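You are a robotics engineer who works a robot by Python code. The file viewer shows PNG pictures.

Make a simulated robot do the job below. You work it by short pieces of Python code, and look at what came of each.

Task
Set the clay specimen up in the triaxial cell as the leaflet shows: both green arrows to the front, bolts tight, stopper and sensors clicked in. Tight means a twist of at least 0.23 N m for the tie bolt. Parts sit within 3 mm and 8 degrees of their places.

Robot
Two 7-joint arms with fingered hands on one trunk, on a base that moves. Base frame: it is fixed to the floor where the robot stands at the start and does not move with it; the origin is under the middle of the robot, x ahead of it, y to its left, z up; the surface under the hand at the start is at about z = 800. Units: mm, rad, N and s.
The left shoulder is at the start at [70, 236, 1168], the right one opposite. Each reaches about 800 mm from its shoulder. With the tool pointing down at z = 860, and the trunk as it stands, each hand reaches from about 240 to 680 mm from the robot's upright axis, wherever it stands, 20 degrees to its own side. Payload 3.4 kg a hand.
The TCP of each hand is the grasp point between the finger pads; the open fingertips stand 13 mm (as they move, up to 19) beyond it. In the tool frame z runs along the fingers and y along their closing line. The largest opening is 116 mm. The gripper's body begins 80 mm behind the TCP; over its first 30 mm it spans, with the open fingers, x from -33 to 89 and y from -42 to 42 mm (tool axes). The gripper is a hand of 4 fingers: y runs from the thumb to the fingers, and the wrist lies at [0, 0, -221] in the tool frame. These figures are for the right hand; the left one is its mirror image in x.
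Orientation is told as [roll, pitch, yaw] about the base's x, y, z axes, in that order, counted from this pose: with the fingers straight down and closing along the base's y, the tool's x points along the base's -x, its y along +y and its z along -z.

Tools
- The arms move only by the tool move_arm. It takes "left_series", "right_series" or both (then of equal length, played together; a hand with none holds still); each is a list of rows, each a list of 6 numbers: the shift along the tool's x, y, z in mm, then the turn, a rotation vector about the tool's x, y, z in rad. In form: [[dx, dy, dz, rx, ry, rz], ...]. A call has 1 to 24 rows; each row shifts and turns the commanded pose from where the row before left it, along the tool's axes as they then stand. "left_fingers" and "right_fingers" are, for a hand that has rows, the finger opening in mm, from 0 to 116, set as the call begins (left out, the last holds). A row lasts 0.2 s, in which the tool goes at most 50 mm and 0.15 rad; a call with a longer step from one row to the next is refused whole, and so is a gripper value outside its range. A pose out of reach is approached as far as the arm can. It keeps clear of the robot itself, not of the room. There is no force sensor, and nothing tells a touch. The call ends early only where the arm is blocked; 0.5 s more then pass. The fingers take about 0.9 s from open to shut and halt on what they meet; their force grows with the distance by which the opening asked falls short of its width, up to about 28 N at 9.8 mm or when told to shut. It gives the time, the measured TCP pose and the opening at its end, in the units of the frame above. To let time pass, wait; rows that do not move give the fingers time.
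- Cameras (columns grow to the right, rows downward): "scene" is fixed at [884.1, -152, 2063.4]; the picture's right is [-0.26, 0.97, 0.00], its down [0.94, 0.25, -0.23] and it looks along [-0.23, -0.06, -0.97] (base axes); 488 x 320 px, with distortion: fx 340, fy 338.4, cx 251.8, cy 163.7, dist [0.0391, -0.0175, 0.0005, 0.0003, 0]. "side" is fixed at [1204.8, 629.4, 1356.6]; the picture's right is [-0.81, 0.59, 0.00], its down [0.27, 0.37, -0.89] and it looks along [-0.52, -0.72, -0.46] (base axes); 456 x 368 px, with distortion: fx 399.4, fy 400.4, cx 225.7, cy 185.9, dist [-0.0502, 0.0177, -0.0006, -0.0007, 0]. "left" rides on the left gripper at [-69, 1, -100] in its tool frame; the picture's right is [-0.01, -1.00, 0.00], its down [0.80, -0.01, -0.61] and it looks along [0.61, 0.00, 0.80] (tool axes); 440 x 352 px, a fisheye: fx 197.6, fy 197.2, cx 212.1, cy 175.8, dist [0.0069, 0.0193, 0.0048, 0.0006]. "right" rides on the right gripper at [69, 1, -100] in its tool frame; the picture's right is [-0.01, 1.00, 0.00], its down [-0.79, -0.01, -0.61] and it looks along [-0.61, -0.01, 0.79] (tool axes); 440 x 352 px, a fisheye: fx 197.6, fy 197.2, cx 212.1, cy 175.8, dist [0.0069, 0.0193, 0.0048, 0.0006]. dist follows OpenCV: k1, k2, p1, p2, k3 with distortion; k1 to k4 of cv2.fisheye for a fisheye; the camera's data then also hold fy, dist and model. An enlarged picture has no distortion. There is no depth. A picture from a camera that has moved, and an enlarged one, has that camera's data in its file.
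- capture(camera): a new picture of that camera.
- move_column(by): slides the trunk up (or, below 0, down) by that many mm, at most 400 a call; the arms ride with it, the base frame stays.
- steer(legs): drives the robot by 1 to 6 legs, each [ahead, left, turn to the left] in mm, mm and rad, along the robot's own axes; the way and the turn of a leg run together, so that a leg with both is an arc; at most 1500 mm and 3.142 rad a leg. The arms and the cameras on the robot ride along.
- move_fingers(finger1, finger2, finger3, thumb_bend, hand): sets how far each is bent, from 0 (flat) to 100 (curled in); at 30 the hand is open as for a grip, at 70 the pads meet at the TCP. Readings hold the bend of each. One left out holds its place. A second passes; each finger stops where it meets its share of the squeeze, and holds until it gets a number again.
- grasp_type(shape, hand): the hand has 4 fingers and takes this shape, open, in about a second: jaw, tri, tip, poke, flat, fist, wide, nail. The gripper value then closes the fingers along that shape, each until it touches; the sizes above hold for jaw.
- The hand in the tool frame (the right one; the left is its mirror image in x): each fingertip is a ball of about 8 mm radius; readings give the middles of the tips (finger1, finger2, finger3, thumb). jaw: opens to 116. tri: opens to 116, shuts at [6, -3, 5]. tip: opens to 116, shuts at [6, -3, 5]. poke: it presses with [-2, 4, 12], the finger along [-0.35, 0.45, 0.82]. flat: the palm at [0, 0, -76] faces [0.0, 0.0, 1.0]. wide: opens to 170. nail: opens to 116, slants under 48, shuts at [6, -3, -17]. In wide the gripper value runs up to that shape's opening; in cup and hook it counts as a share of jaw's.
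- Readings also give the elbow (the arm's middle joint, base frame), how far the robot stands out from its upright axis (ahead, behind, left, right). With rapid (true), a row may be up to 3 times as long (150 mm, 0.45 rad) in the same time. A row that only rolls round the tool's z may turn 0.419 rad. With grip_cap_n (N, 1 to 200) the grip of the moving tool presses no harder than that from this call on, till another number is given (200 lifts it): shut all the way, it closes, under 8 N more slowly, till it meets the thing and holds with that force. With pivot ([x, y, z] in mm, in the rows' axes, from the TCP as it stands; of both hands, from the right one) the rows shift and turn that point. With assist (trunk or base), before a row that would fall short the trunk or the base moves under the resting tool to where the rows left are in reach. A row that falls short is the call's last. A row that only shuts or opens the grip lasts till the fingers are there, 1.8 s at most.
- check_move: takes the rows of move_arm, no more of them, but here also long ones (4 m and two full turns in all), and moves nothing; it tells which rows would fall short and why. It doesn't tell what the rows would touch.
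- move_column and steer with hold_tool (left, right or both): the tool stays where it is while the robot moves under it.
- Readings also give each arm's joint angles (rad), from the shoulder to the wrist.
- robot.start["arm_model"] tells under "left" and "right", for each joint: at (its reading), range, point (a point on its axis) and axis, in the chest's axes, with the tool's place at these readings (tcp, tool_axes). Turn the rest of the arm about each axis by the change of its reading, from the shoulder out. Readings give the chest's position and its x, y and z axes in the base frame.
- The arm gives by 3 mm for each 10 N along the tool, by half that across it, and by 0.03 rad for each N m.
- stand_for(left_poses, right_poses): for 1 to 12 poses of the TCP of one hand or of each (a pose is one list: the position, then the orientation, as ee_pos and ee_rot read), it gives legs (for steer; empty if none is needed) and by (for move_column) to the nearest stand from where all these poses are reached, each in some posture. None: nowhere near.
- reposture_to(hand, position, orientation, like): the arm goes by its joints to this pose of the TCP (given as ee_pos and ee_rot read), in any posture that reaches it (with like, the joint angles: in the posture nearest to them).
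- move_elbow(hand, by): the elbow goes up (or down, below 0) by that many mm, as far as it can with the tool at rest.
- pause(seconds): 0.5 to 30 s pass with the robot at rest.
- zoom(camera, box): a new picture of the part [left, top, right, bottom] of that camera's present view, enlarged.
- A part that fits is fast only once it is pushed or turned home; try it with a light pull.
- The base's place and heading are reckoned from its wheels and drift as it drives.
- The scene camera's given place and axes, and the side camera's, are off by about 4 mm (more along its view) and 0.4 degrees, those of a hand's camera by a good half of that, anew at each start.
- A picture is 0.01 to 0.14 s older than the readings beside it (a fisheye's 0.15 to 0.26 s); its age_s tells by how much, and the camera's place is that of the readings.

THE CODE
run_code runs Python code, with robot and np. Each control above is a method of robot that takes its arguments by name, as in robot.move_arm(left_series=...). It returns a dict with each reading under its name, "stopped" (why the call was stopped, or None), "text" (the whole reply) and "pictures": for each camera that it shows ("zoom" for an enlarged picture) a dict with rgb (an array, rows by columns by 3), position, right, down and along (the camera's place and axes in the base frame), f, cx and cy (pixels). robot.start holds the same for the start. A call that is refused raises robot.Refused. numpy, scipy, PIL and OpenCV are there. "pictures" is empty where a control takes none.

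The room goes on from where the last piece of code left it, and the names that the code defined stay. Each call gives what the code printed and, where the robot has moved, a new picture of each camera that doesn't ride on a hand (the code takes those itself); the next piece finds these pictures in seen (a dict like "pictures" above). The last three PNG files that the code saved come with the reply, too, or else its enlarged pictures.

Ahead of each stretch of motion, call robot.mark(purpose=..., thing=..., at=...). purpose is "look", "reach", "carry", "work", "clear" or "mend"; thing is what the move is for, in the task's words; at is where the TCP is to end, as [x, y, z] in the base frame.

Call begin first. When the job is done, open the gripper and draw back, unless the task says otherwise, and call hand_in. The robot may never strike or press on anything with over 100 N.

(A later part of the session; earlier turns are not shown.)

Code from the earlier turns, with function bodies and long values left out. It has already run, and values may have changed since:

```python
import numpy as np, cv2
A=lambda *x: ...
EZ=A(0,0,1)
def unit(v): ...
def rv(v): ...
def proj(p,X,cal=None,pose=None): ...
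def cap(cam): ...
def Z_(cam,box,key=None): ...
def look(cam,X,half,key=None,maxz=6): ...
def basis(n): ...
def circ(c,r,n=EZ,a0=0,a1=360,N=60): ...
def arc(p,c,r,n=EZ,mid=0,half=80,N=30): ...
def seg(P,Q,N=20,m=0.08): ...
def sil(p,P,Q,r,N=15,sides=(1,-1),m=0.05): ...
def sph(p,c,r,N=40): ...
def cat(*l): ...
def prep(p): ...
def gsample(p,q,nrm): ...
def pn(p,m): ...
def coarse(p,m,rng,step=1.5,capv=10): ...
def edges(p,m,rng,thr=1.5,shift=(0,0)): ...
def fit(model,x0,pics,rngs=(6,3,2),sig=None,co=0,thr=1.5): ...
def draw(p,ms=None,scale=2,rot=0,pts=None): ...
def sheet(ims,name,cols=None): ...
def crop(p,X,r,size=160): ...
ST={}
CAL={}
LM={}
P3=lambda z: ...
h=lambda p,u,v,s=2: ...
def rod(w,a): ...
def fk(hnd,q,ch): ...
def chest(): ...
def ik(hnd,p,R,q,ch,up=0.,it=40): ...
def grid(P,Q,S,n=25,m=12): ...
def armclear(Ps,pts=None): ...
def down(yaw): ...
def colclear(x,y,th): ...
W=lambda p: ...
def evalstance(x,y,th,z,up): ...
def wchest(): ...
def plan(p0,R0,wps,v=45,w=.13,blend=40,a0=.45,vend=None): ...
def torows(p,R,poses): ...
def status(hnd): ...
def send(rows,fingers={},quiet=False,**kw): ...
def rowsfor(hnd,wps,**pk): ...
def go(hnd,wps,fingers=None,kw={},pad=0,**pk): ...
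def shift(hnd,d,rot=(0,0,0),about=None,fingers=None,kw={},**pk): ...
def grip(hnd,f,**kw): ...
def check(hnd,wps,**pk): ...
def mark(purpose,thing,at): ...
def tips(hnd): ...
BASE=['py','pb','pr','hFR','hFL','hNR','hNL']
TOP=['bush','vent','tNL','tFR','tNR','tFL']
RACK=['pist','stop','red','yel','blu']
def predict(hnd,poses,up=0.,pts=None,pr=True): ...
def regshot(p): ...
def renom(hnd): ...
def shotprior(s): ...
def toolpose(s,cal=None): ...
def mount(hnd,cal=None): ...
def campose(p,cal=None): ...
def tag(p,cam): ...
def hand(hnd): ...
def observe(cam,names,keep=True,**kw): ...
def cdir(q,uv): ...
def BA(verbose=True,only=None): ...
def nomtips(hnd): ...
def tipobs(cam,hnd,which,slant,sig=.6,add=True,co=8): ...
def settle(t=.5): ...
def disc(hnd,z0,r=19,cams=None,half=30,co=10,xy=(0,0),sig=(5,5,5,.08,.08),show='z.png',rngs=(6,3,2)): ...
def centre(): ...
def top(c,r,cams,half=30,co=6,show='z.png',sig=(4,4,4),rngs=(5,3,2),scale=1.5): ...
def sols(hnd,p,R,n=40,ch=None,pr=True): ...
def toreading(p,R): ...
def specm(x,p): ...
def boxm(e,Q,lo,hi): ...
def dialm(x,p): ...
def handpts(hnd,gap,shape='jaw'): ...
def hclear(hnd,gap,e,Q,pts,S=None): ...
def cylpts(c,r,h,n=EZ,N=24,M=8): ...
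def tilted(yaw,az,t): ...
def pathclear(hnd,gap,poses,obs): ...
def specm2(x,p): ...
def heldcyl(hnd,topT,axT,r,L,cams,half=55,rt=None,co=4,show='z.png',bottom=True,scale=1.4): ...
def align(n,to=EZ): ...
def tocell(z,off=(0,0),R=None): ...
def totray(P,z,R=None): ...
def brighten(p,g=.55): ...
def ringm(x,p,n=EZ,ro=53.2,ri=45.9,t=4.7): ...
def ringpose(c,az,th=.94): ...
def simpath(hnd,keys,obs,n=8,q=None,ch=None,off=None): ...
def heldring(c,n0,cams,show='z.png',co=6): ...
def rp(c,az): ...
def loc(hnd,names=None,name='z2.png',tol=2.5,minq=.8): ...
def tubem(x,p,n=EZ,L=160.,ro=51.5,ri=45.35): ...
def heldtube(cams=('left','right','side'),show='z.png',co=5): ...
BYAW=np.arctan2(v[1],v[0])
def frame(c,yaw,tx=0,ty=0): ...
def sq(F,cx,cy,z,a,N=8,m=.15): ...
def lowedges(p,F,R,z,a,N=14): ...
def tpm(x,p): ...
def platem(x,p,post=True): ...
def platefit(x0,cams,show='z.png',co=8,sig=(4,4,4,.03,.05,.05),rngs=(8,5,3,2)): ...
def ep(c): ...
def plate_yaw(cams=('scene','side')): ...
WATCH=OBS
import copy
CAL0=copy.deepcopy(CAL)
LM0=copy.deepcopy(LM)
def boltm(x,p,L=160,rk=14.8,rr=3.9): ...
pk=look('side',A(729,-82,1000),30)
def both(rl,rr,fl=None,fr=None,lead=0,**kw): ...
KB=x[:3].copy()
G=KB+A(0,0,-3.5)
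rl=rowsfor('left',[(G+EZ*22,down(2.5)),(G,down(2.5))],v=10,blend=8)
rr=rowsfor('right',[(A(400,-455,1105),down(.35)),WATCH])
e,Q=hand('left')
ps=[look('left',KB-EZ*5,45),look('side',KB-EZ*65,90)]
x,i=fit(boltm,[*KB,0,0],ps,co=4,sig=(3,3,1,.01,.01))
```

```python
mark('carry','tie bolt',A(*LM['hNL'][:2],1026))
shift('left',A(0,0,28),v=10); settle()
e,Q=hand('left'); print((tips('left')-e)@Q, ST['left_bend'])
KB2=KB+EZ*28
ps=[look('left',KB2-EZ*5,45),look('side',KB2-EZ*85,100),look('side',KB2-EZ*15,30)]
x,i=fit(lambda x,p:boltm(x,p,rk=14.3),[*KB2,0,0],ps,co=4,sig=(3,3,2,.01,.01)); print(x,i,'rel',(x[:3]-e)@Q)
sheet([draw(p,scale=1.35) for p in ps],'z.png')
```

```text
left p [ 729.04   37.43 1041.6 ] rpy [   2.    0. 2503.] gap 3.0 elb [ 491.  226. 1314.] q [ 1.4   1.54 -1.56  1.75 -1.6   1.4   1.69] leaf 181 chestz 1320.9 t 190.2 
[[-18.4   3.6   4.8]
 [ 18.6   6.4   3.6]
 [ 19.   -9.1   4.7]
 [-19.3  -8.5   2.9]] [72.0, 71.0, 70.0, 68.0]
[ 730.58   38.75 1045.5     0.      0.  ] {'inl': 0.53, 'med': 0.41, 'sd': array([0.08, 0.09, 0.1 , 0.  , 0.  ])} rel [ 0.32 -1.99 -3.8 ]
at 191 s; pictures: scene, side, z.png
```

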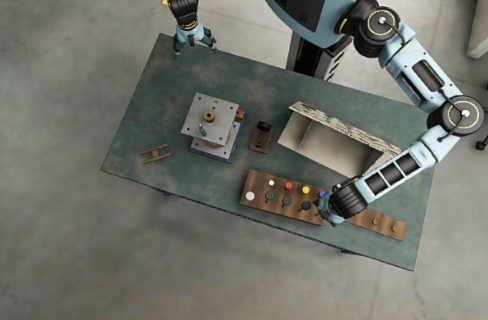

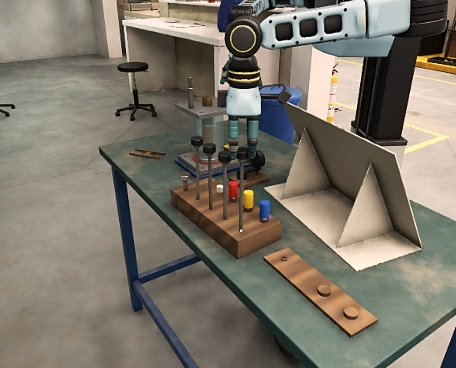

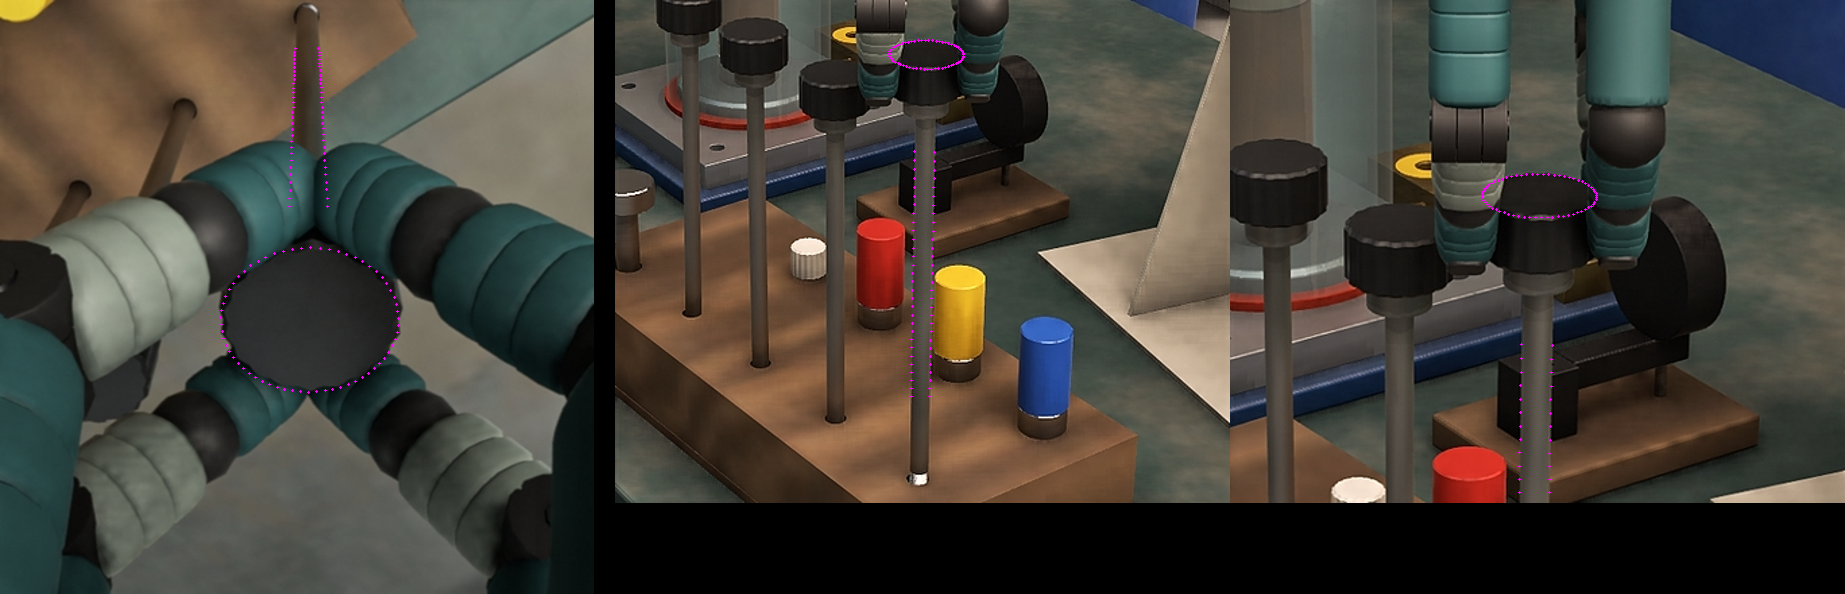

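```python
PX=A(527.09,-390.12,1005.86,BYAW+.0063,0,0)
FP,RP=frame(PX[:3],PX[3])
TH={'NL':FP(-56,56,0),'NR':FP(-56,-56,0),'FL':FP(56,56,0),'FR':FP(56,-56,0)}
for k in TH: print(k,TH[k],TH[k][:2]-LM['h'+k][:2])
e,Q=hand('left'); print(x[:3]-e)
wps=[(A(e[0],e[1],1160),None),(A(640,-90,1236),None),(A(*TH['NL'][:2],1236)-A(1,1,0),down(2.5))]
check('left',wps)
go('left',wps,v=38,blend=50); settle(1.)
e,Q=hand('left'); print((tips('left')-e)@Q)
ps=[look('side',A(e[0],e[1],1120),130),look('side',TH['NL']+EZ*12,30),look('scene',TH['NL']+EZ*12,40),look('left',TH['NL']+EZ*12,60)]
sheet([draw(p,[circ(TH['NL'],4.8)],scale=1.35) for p in ps],'z.png',2)
```

```text
NL [ 473.95 -331.39 1005.86] [-0.15  0.74]
NR [ 468.36 -443.26 1005.86] [0.57 0.65]
FL [ 585.82 -336.98 1005.86] [-0.06  1.4 ]
FR [ 580.23 -448.85 1005.86] [0.67 1.39]
[1.4  1.   3.79]
15 rows: every row is in reach
left fingertips at the last pose, as now bent (base frame): [[454.0, -324.0, 1230.0], [483.0, -349.0, 1231.0], [492.0, -337.0, 1230.0], [461.0, -314.0, 1232.0]]
left p [ 472.37 -332.89 1234.1 ] rpy [   2.    0. 2503.] gap 2.8 elb [ 571.  -46. 1412.] q [ 1.92  0.42 -1.5   1.83 -1.21  1.68  2.93] leaf 234 chestz 1321.2 t 195.4 
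[[-19.6   2.9   5. ]
 [ 18.7   5.7   2.1]
 [ 19.   -7.6   4.2]
 [-18.8  -8.1   2.7]]
at 196 s; pictures: scene, side, z.png
```

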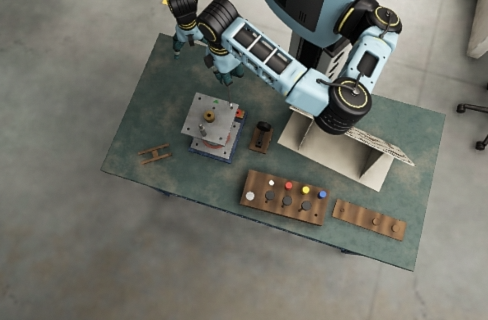

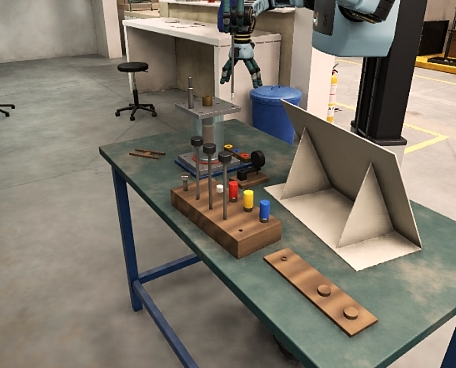

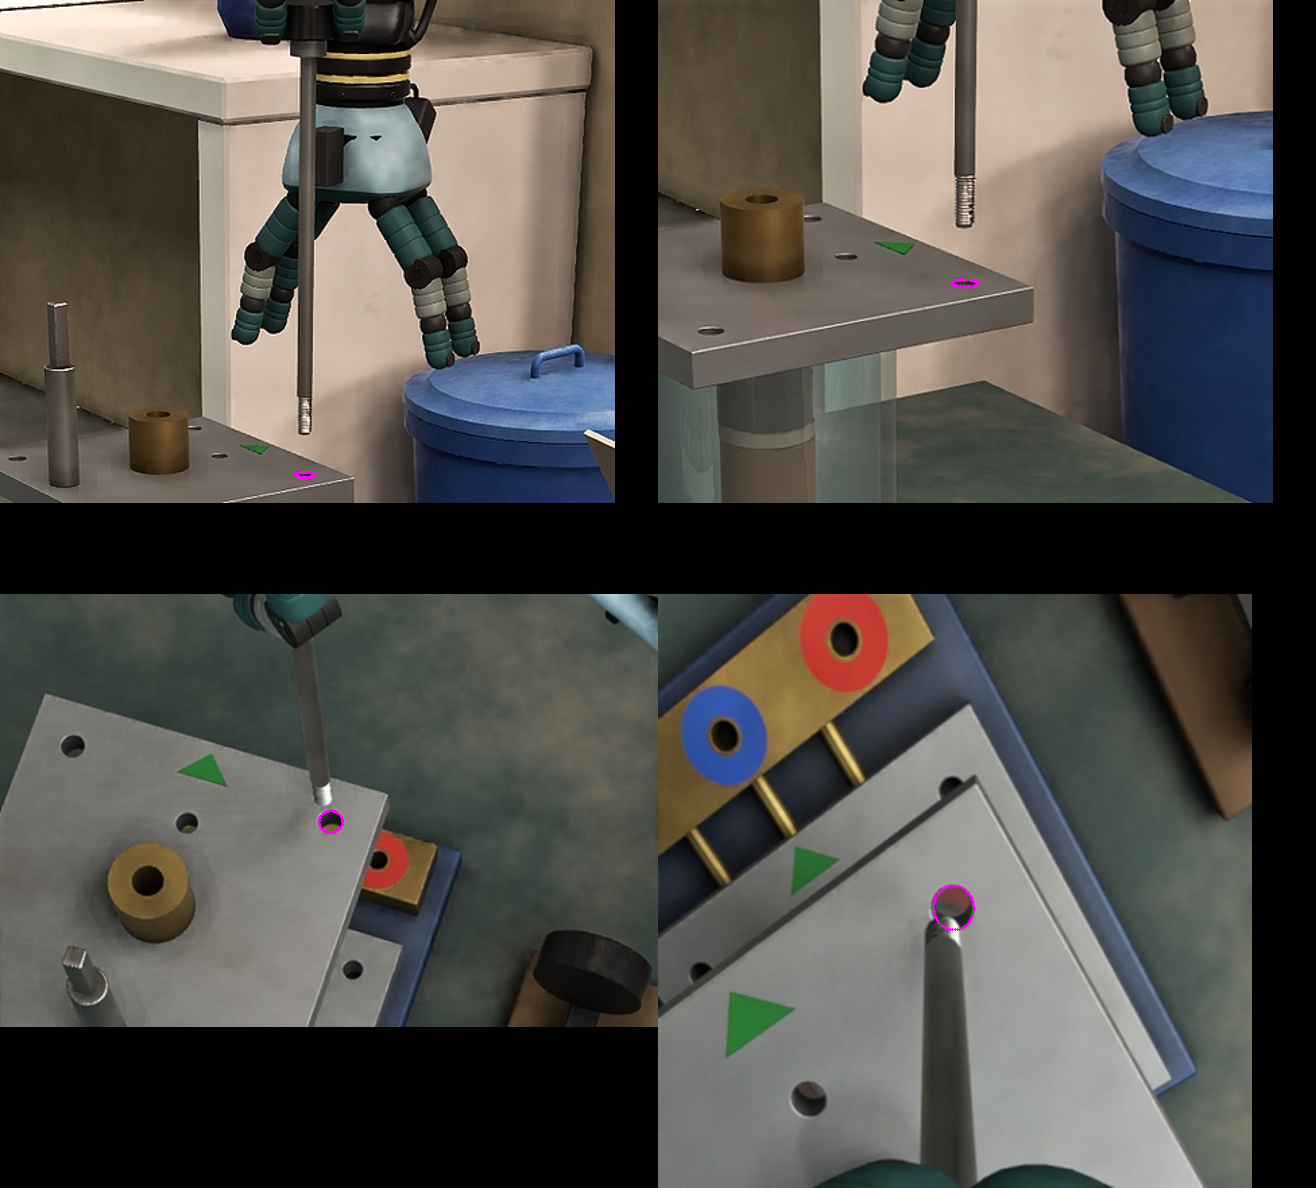

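```python
print(TOP,BASE,RACK)
for k in TH: LM['t'+k]=TH[k].copy()
LM['vent']=FP(-38,0,0); LM['bush']=FP(0,0,28)
o=loc('left',['tNL','vent','tNR','pb','pr','py','hNR'])
def rodm(x,p,z0=1,z1=170,rr=3.9,tip=True):
    t=x[:3]; n=unit(A(x[3],x[4],1)); l=[sil(p,t+n*z0,t+n*z1,rr,N=44,m=.0)]
    if tip and p['cam']!='left': l.append(arc(p,t,3.4,n,half=60,N=12))
    return cat(*l)
e,Q=hand('left')
t0=A(e[0]+1,e[1]+1,1028)
ps=[look('side',A(e[0],e[1],1120),105),look('side',TH['NL']+EZ*22,30),look('scene',TH['NL']+EZ*42,40),look('left',TH['NL']+EZ*42,50)]
x,i=fit(rodm,[*t0,0,0],ps,co=4,sig=(4,4,4,.03,.03)); print(x[:3],x[3:]*1e3,i,'tip-hole',x[:3]-TH['NL'],'tcp',e)
sheet([draw(p,scale=1.35) for p in ps],'z.png',2)
```

```text
['bush', 'vent', 'tNL', 'tFR', 'tNR', 'tFL'] ['py', 'pb', 'pr', 'hFR', 'hFL', 'hNR', 'hNL'] ['pist', 'stop', 'red', 'yel', 'blu']
left located by ['vent', 'tNR', 'pb', 'pr', 'py']
left p [ 472.94 -332.17 1234.19] rpy [   4.    1. 2502.] gap 2.8 elb [ 571.  -45. 1412.] q [ 1.92  0.42 -1.5   1.83 -1.21  1.68  2.93] leaf 235 chestz 1321.2 t 196.4 
[ 473.02 -333.53 1027.34] [ 4.82 14.12] {'inl': 0.67, 'med': 0.19, 'sd': array([0.07, 0.06, 0.11, 0.  , 0.  ])} tip-hole [-0.94 -2.13 21.48] tcp [ 472.94 -332.17 1234.19]
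at 196 s; pictures: z2.png, z.png
```

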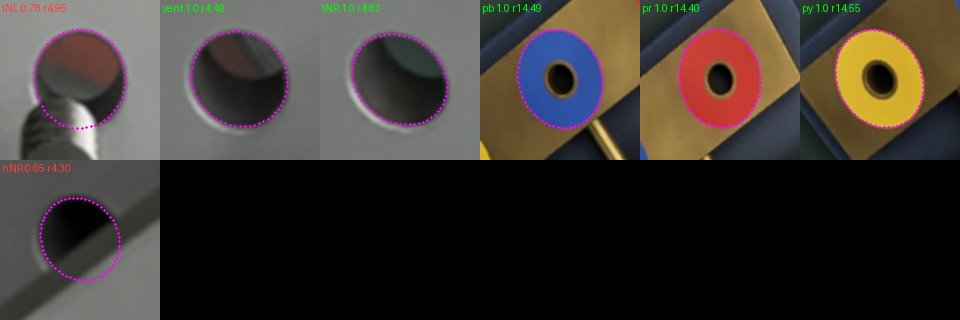

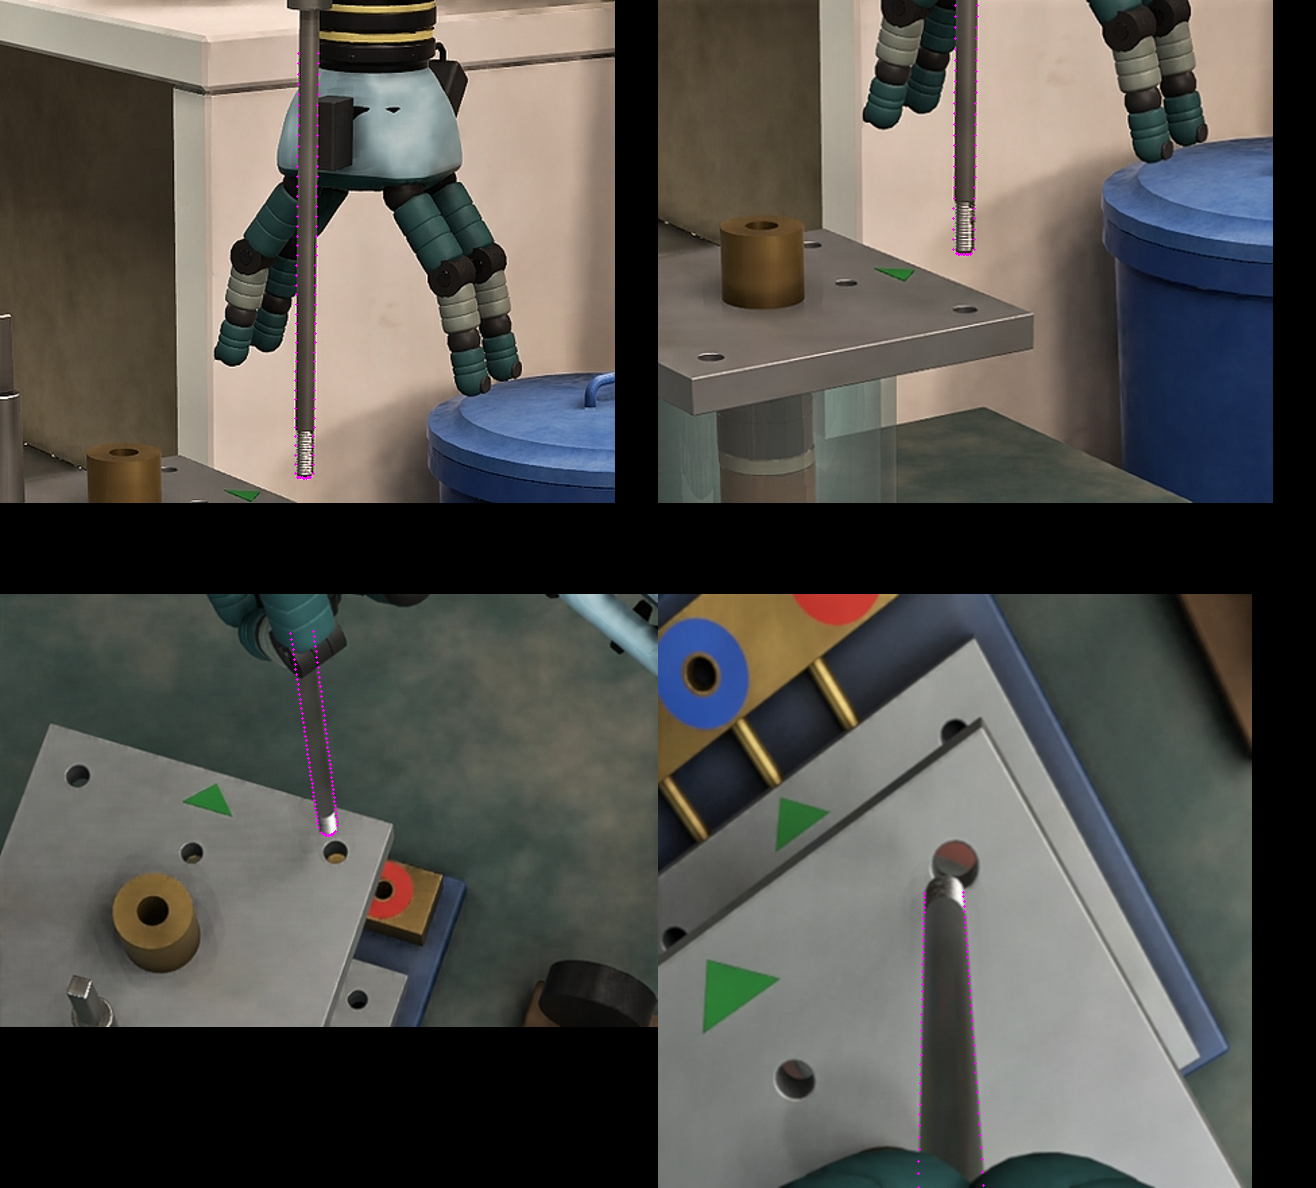

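```python
def rodgo(x,tgt,nt,v=8,then=None):
    e,Q=hand('left'); n=unit(A(x[3],x[4],1)); Rr=rv(np.cross(n,nt)); e2=tgt+Rr@(e-x[:3])
    wps=[(e2,Rr@Q)]+([(e2+then,Rr@Q)] if then is not None else [])
    go('left',wps,v=v,blend=3)
    return e2
def rodfit(k,x0,cams=('side','scene','left'),show=True,z0=1,z1=170,tip=True,sig=(3,3,2,.015,.015),rr=3.8):
    t=x0[:3]; ps=[]
    for c in cams:
        if c=='side': ps+=[look(c,t+EZ*90,105),look(c,t+EZ*10,30)]
        elif c=='left': ps+=[look(c,t+EZ*30,40)]
        else: ps+=[look(c,t+EZ*25,40)]
    x,i=fit(lambda x,p:rodm(x,p,z0,z1,rr,tip),x0,ps,co=3,sig=sig,rngs=(5,3,2))
    n=unit(A(x[3],x[4],1))
    print('tip',x[:3],'lean',x[3:]*1e3,'inl',i['inl'],'| at top hole',(x[:3]+n*(TH[k][2]-x[2])-TH[k])[:2],'at base hole',(x[:3]+n*(LM['h'+k][2]-x[2])-LM['h'+k])[:2],'| tcp-tip',hand('left')[0]-x[:3])
    if show: sheet([draw(p,scale=1.35 if len(ps)!=3 else 1.3) for p in ps],'z.png',2 if len(ps)==4 else 3)
    return x
k='NL'; nt=unit(TH[k]-LM['h'+k])
rodgo(x,TH[k]+EZ*4,nt); settle()
o=loc('left',['vent','tNR','pb','pr','py'])
x=rodfit(k,A(*(TH[k]+EZ*4),nt[0],nt[1]))
```

```text
left p [ 472.47 -332.18 1217.3 ] rpy [ -12.    1. 2501.] gap 2.8 elb [ 573.  -47. 1406.] q [ 1.9   0.42 -1.53  1.85 -1.24  1.66  2.94] leaf 233 chestz 1321.2 t 197.6 
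left located by ['vent', 'tNR', 'pb', 'pr', 'py']
left p [ 472.65 -331.65 1217.07] rpy [  -9.   -1. 2501.] gap 2.8 elb [ 573.  -47. 1406.] q [ 1.9   0.42 -1.53  1.85 -1.24  1.66  2.94] leaf 233 chestz 1321.2 t 198.1 
tip [ 473.98 -330.77 1011.77] lean [-0.02  3.6 ] inl 0.7 | at top hole [0.02 0.6 ] at base hole [-0.12  0.7 ] | tcp-tip [ -1.33  -0.88 205.3 ]
at 198 s; pictures: scene, side, z2.png, z.png
```

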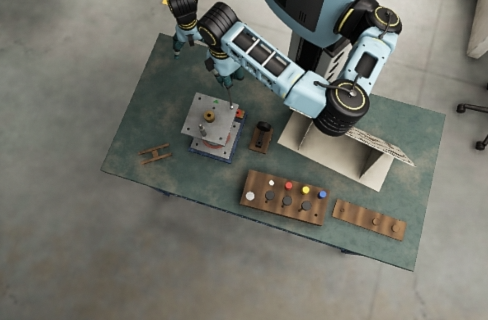

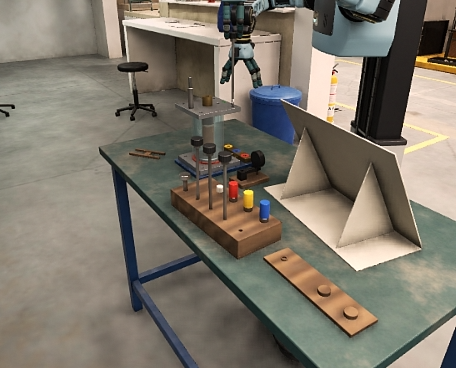

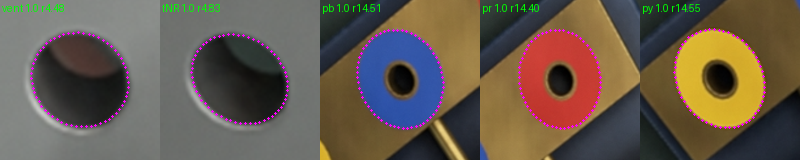

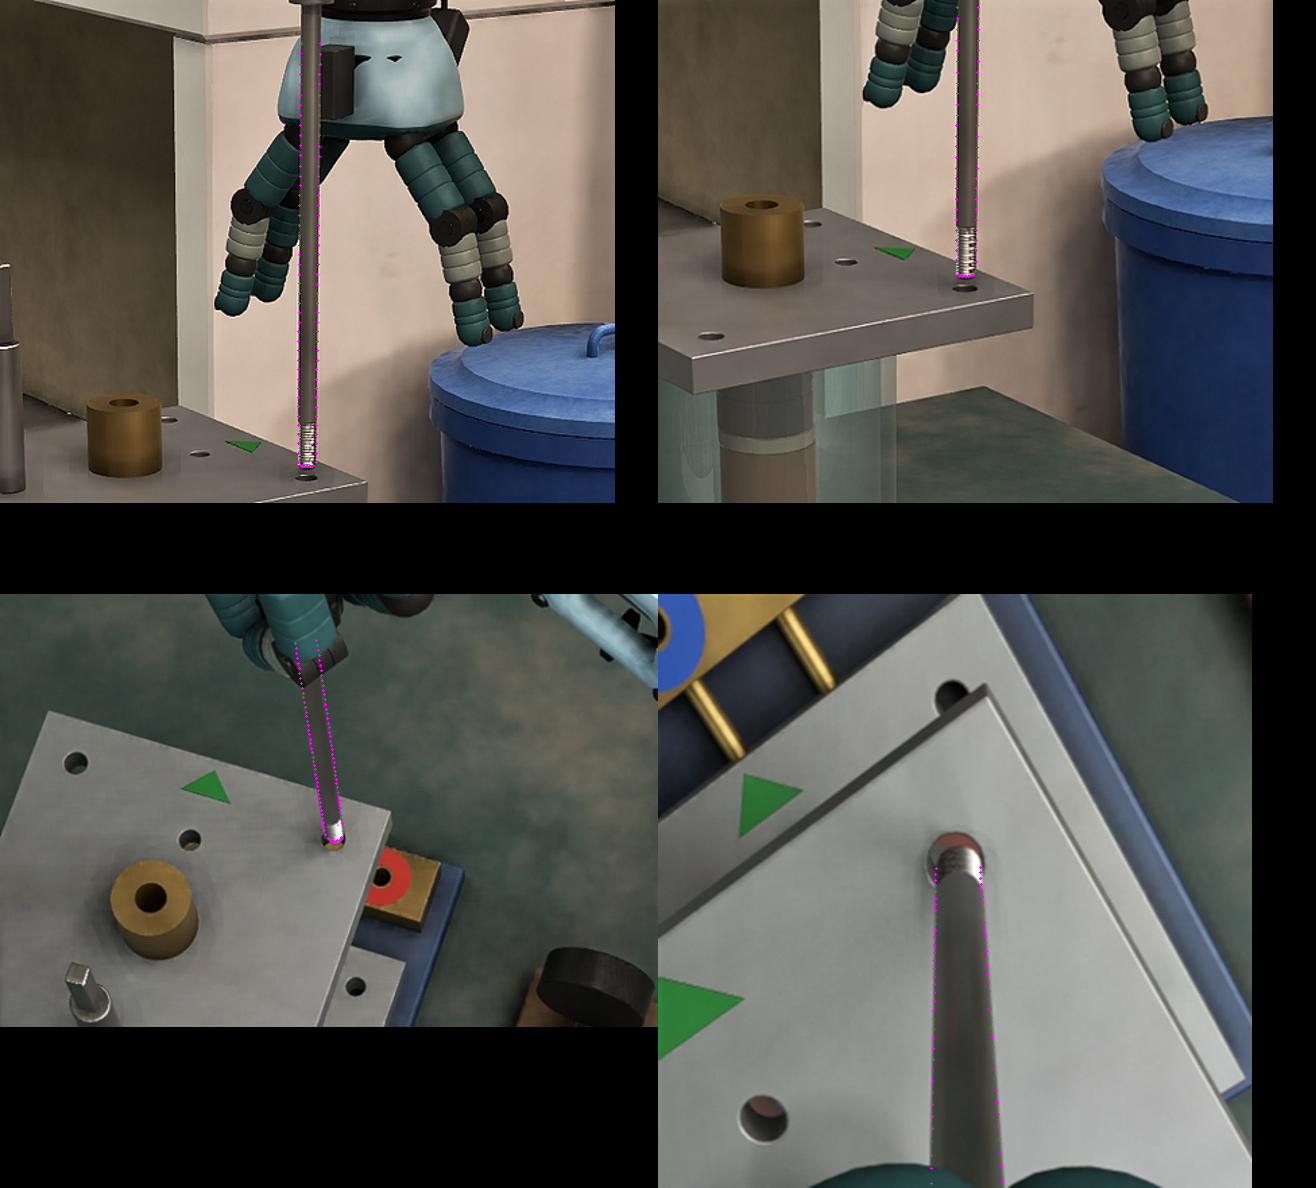

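```python
rodgo(x,TH[k]+EZ*3,nt,v=5,then=-nt*17); settle()
e,Q=hand('left'); print((tips('left')-e)@Q)
ps=[look('side',TH[k]+EZ*10,30),look('scene',TH[k]+EZ*10,30),look('left',TH[k]+EZ*10,30)]
sheet([draw(p,[],scale=1.3) for p in ps],'z.png')
```

```text
left p [ 471.08 -333.49 1197.9 ] rpy [ -12.    1. 2501.] gap 2.8 elb [ 575.  -48. 1398.] q [ 1.87  0.42 -1.56  1.87 -1.28  1.63  2.95] leaf 230 chestz 1321.2 t 199.7 
[[-19.6   2.9   5. ]
 [ 18.7   5.7   2.1]
 [ 19.   -7.6   4.2]
 [-18.8  -8.1   2.7]]
at 200 s; pictures: scene, side, z.png
```

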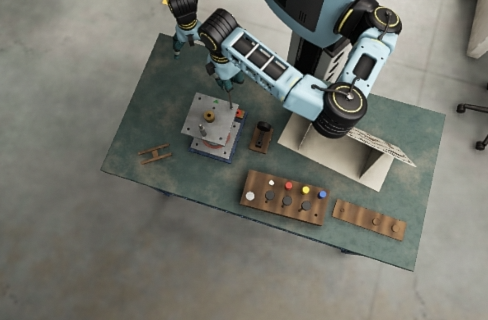

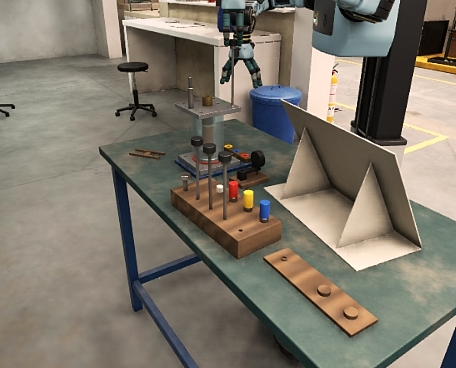

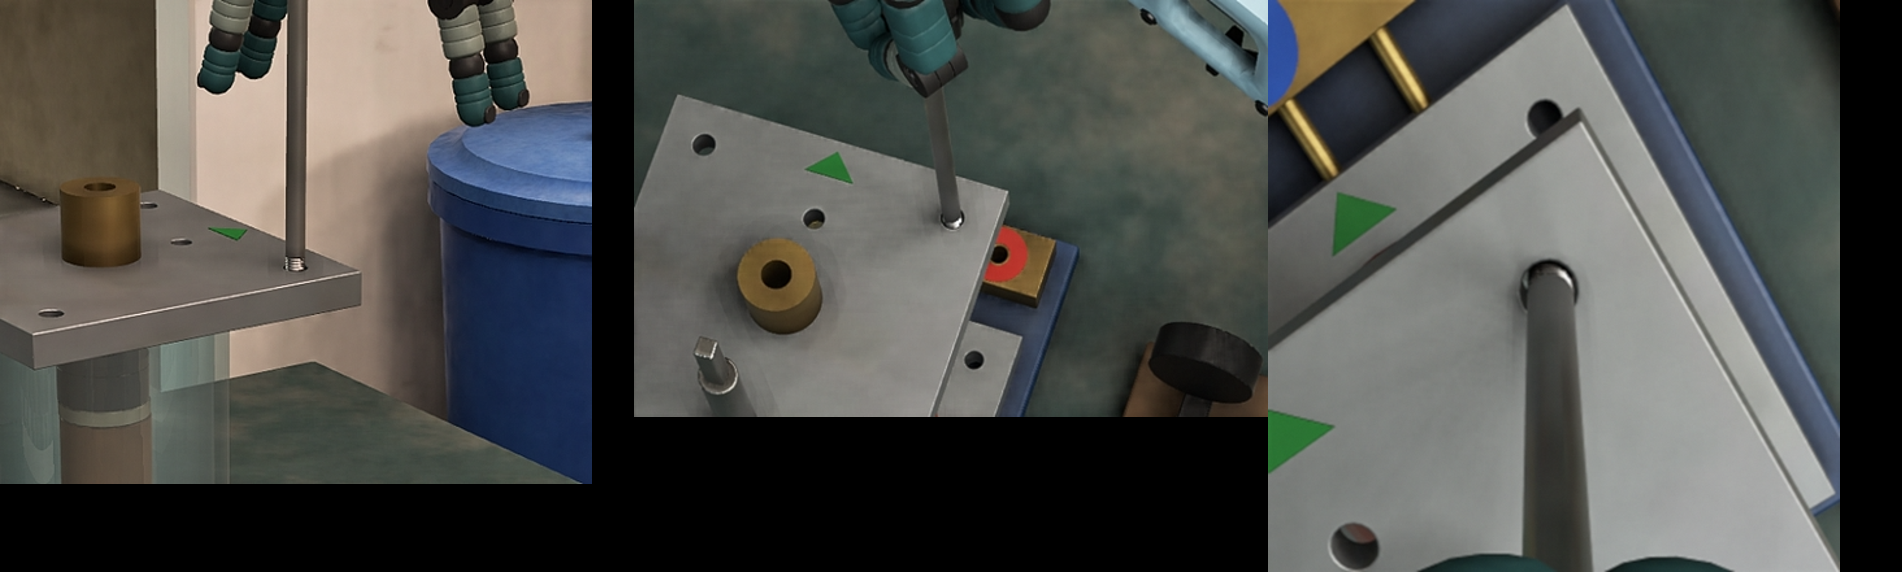

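```python
e,Q=hand('left')
shift('left',-nt*157,rot=-.15*nt,about=A(*TH[k][:2],e[2])+A(0,.8,0),v=16); settle()
o=loc('right',['py','pb','pr','hNR','hFR','hNL'])
def rodfit2(k,x0,cams,show=True,z1=120,rr=3.7,sig=(3,3,2,.015,.015)):
    t=x0[:3]; ps=[]
    for c in cams:
        if c=='side': ps+=[look(c,t+EZ*70,85),look(c,t+EZ*10,30)]
        elif c=='right': ps+=[look(c,t+EZ*45,60)]
        else: ps+=[look(c,t+EZ*15,40)]
    x,i=fit(lambda x,p:rodm(x,p,1,z1 if p['cam']!='scene' else 50,rr,True),x0,ps,co=3,sig=sig,rngs=(5,3,2))
    n=unit(A(x[3],x[4],1))
    print('tip',x[:3],'lean',x[3:]*1e3,'inl',i['inl'],'| at top hole',(x[:3]+n*(TH[k][2]-x[2])-TH[k])[:2],'at base hole',(x[:3]+n*(LM['h'+k][2]-x[2])-LM['h'+k])[:2],'| tcp-tip',hand('left')[0]-x[:3])
    if show: sheet([draw(p,[rodm(x,p,1,z1,rr),circ(LM['h'+k],4.6)],scale=1.35 if len(ps)!=3 else 1.3) for p in ps],'z.png',2 if len(ps)==4 else 3)
    return x
x=rodfit2(k,A(*LM['h'+k][:2],835,nt[0],nt[1]),['side','scene','right'])
```

```text
left p [ 471.57 -332.29 1039.6 ] rpy [ -15.   -7. 2347.] gap 2.8 elb [ 583.  -59. 1330.] q [ 1.63  0.4  -1.81  1.91 -1.59  1.36  2.84] leaf 189 chestz 1320.9 t 203.1 
right located by ['py', 'pb', 'pr', 'hNR', 'hFR', 'hNL']
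right p [ 303.7  -505.77 1027.88] rpy [ -1.  -4. 441.] gap 115.7 elb [  47. -664. 1299.] q [ 1.42  1.19 -1.7   2.38 -1.8   1.43  1.78] leaf 368 chestz 1320.9 t 203.6 
tip [ 474.54 -330.89  835.18] lean [-4.35 -1.9 ] inl 0.81 | at top hole [-0.16  0.18] at base hole [0.47 1.25] | tcp-tip [ -2.97  -1.4  204.52]
at 204 s; pictures: scene, side, z2.png, z.png
```

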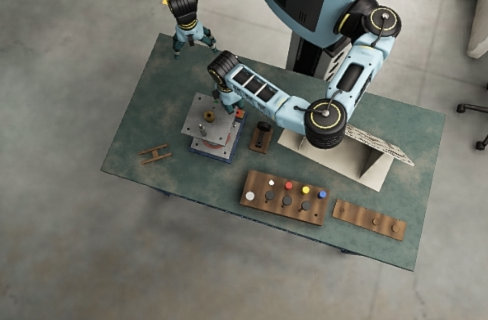

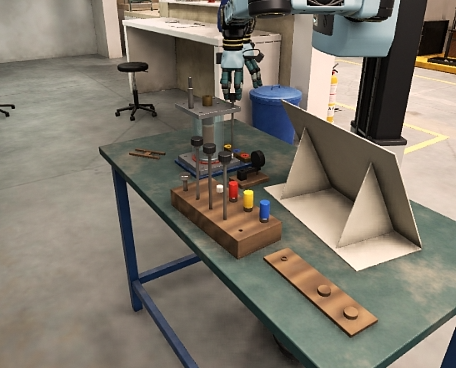

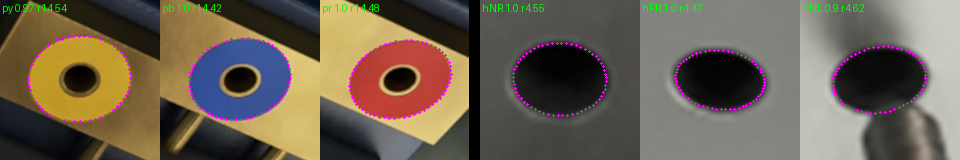

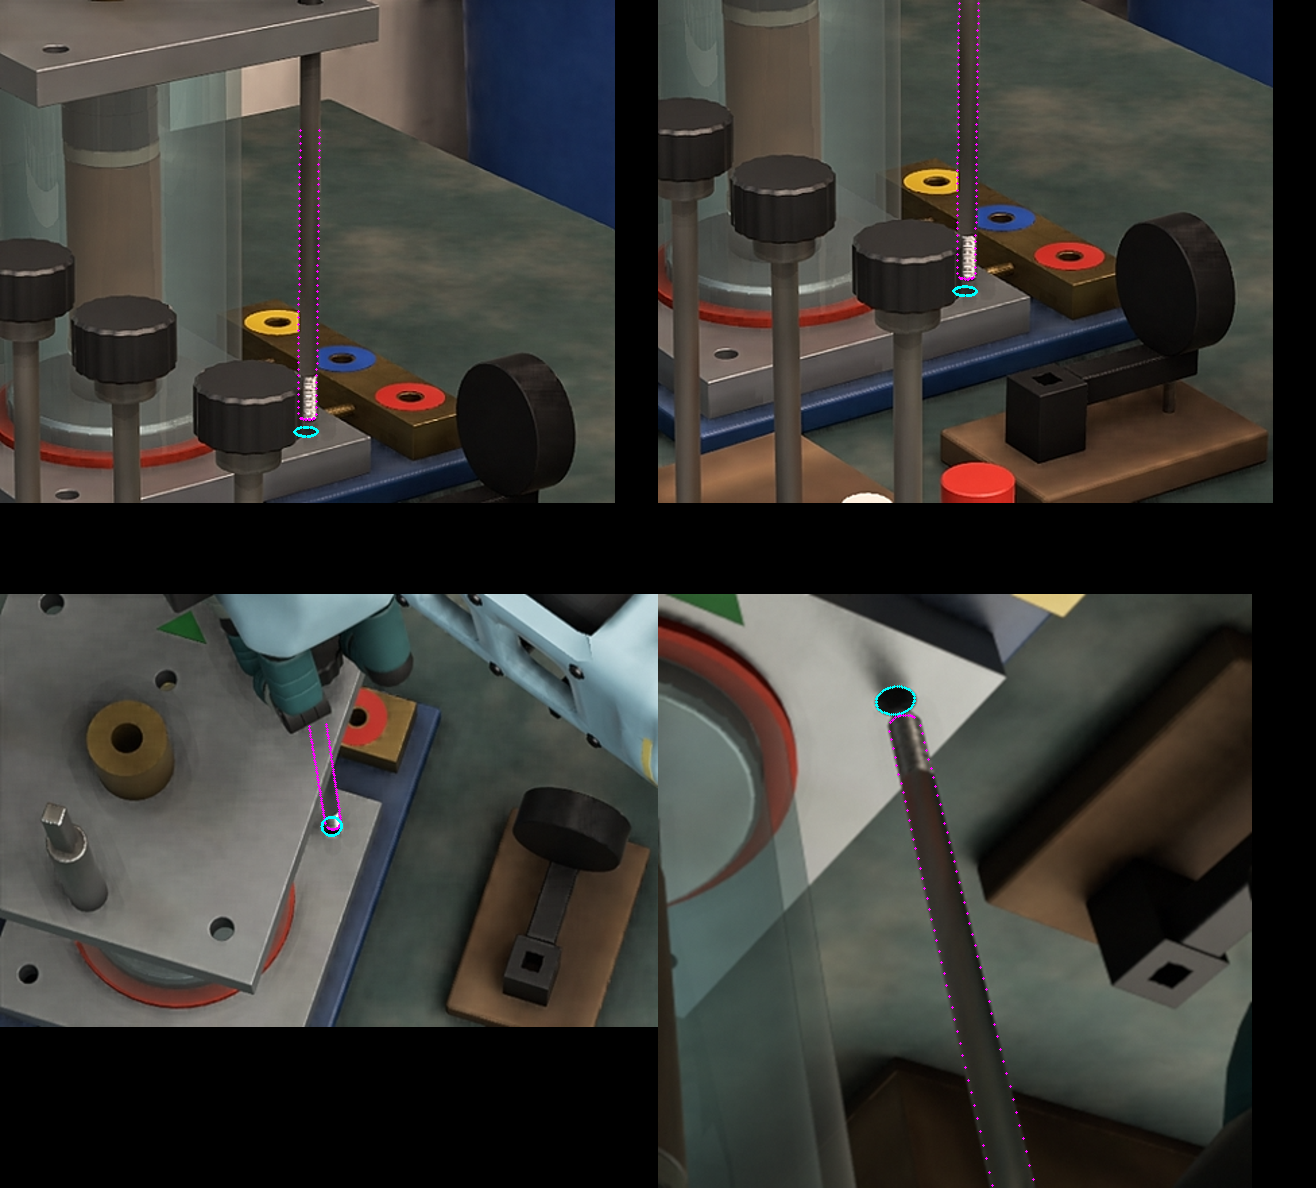

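```python
H=LM['h'+k]
rodgo(x,H+EZ*3.5,nt,v=3,then=-nt*7); settle()
e,Q=hand('left'); print((tips('left')-e)@Q)
def boltlook(k,cams=('side','side','right')):
    H=LM['h'+k]; ps=[look(cams[0],TH[k]+EZ*15,25),look(cams[1],H+EZ*10,25),look(cams[2],H+EZ*8,22)]
    ms=[[circ(TH[k]+EZ*z,8) for z in(0,)],[circ(H+EZ*z,3.6) for z in(0,14)],[circ(H+EZ*z,3.6) for z in(0,14)]]
    sheet([draw(p,m,scale=1.35) for p,m in zip(ps,ms)],'z.png'); return ps
ps=boltlook(k)
```

```text
left p [ 472.68 -334.08 1031.9 ] rpy [ -11.   -1. 2348.] gap 2.8 elb [ 584.  -59. 1325.] q [ 1.62  0.4  -1.82  1.91 -1.62  1.34  2.84] leaf 182 chestz 1320.9 t 205.1 
[[-19.6   2.9   5. ]
 [ 18.7   5.7   2.1]
 [ 19.2  -6.9   4. ]
 [-18.8  -8.1   2.7]]
at 206 s; pictures: scene, side, z.png
```

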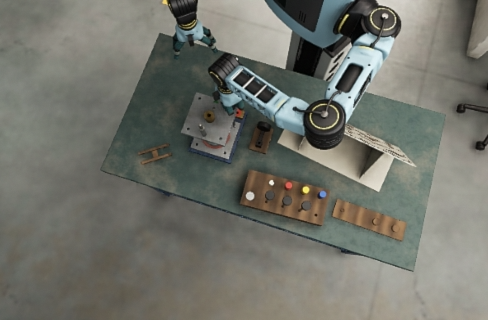

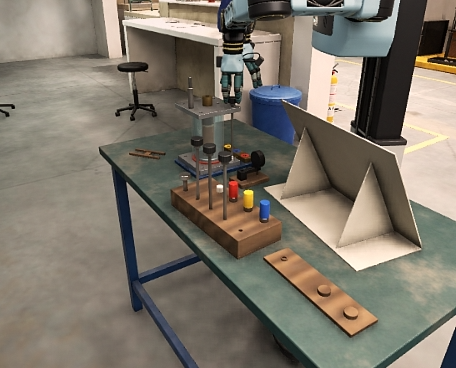

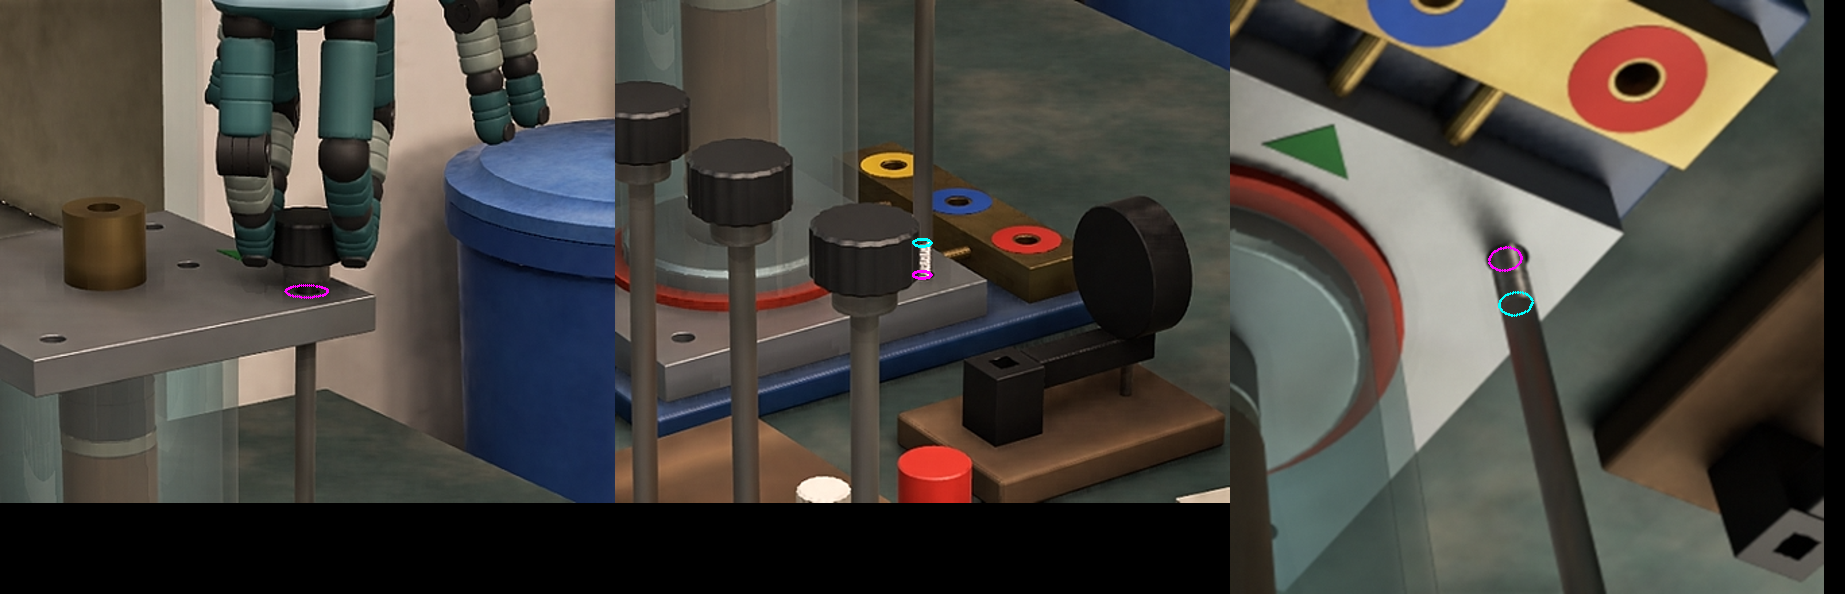

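```python
o=loc('right',['py','pb','pr','hNR','hFR'])
H=LM['h'+k]
ps=[look('side',H+EZ*8,10),look('right',H+EZ*5,10),look('scene',H+EZ*5,10),look('side',TH[k]+EZ*10,10)]
def big(p,X,r,ms=(),size=480):
    from PIL import Image,ImageDraw
    uv=np.ravel(proj(p,X)); d=np.linalg.norm(np.ravel(proj(p,X+campose(p)[0][:,0]*r))-uv) if False else r*p['f']/np.linalg.norm(X-campose(p)[1])
    im=Image.fromarray(np.asarray(p['rgb']).astype(np.uint8)).transform((size,size),Image.EXTENT,(uv[0]+.5-d,uv[1]+.5-d,uv[0]+.5+d,uv[1]+.5+d),Image.BICUBIC)
    D=ImageDraw.Draw(im)
    for m,c in zip(ms,['magenta','cyan','yellow','lime']*3):
        for u in np.atleast_2d(proj(p,m[0])):
            a,b=(u-uv+d)*size/(2*d); D.ellipse([a-1,b-1,a+1,b+1],fill=c)
    return im
print(type(draw(ps[0],[])))
sheet([big(p,H+EZ*6,18,[circ(H,4.6,N=24)]) for p in ps[:3]]+[big(ps[3],TH[k]+EZ*12,25,[circ(TH[k],8,N=24)])],'z.png',4)
x=rodfit2(k,A(*H[:2],828,nt[0],nt[1]),['side','right'],show=False)
```

```text
right located by ['py', 'pb', 'pr', 'hNR', 'hFR']
right p [ 303.56 -505.95 1027.75] rpy [ -1.  -4. 440.] gap 115.7 elb [  47. -664. 1299.] q [ 1.42  1.19 -1.7   2.38 -1.8   1.43  1.78] leaf 369 chestz 1320.9 t 205.6 
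<class 'PIL.Image.Image'>
tip [ 474.19 -332.21  827.49] lean [-7.42 -7.29] inl 0.81 | at top hole [-1.09 -2.11] at base hole [ 0.08 -0.08] | tcp-tip [ -1.51  -1.88 204.31]
at 206 s; pictures: z2.png, z.png
```

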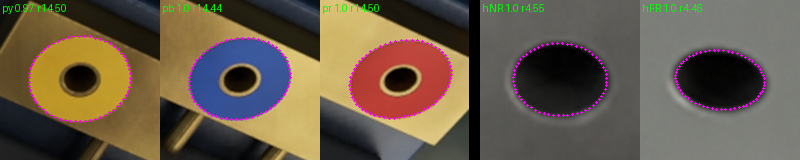

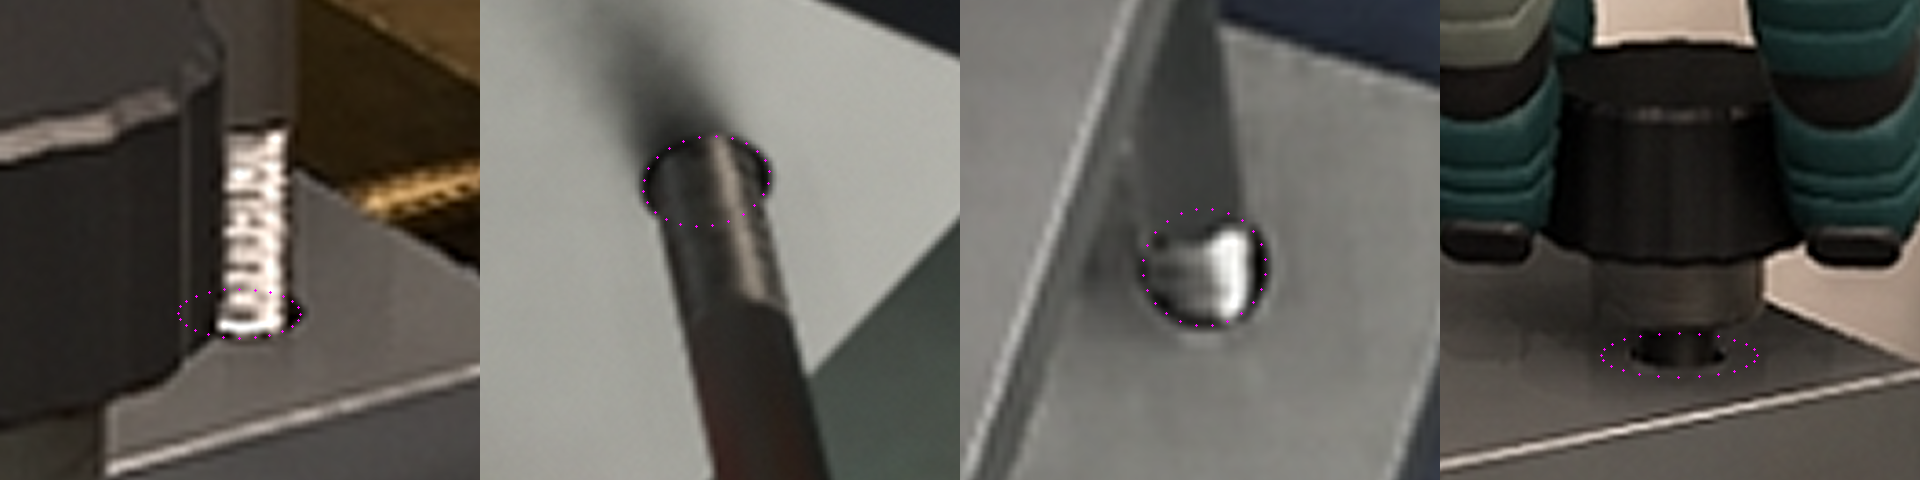

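```python
from scipy.ndimage import map_coordinates, gaussian_filter
def knobview(hnd='left',half=24,n=420,zt=-3.5):
    """knob top plane, rectified in the tool frame"""
    e,Q=hand(hnd); c=e+Q@A(0,0,zt); p=look(hnd,c,26)
    g=np.linspace(-half,half,n); X,Y=np.meshgrid(g,g)
    P=c+np.outer(X.ravel(),Q[:,1])*(-1 if hnd=='left' else 1)+np.outer(Y.ravel(),Q[:,0])*(1 if hnd=='left' else -1)
    uv=proj(p,P); im=np.stack([map_coordinates(p['rgb'][...,j].astype(float),[uv[:,1],uv[:,0]],order=1).reshape(n,n) for j in range(3)],-1)
    return im
from PIL import Image
def gim(im,g=.55): return Image.fromarray((255*(np.clip(im,0,255)/255)**g).astype(np.uint8))
def turn(hnd,ang,dz=0,piv=None,w=.3,axis=EZ,fingers=None,**kw):
    """turn about the vertical through the knob; ang<0 is clockwise"""
    e,Q=hand(hnd); pv=(tips(hnd).mean(0)) if piv is None else e+Q@piv
    n=max(2,int(np.ceil(abs(ang)/w))+1); wts=np.ones(n); wts[0]=wts[-1]=.5; s=np.cumsum(wts)/wts.sum()
    poses=[(pv+rv(axis*ang*t)@(e-pv)+axis*dz*t, rv(axis*ang*t)@Q) for t in s]
    rows=torows(e,Q,poses)
    return send({hnd:rows},{} if fingers is None else {hnd:fingers},**kw)
kv0=knobview()
mark('work','tie bolt',A(*TH[k][:2],1027))
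turn('left',-np.pi/2,w=.14); settle()
kv1=knobview()
def bigs(k):
    H=LM['h'+k]; ps=[look('side',H+EZ*8,10),look('right',H+EZ*5,10),look('side',TH[k]+EZ*10,10)]
    return [big(p,H+EZ*6,18,[circ(H,4.6,N=24)],420) for p in ps[:2]]+[big(ps[2],TH[k]+EZ*12,25,[circ(TH[k],8,N=24)],420)]
sheet([gim(kv0),gim(kv1)]+bigs(k),'z.png',3)
e,Q=hand('left'); print((tips('left')-e)@Q)
```

```text
left p [ 473.16 -330.38 1030.  ] rpy [-10.   1. 776.] gap 2.9 elb [ 585.  -54. 1328.] q [ 1.62  0.42 -1.84  1.93 -1.62  1.32  1.27] leaf 180 chestz 1321.7 t 208.6 
[[-19.6   2.9   5. ]
 [ 18.7   5.7   2.1]
 [ 19.2  -6.9   4. ]
 [-18.8  -8.1   2.7]]
at 209 s; pictures: scene, side, z.png
```

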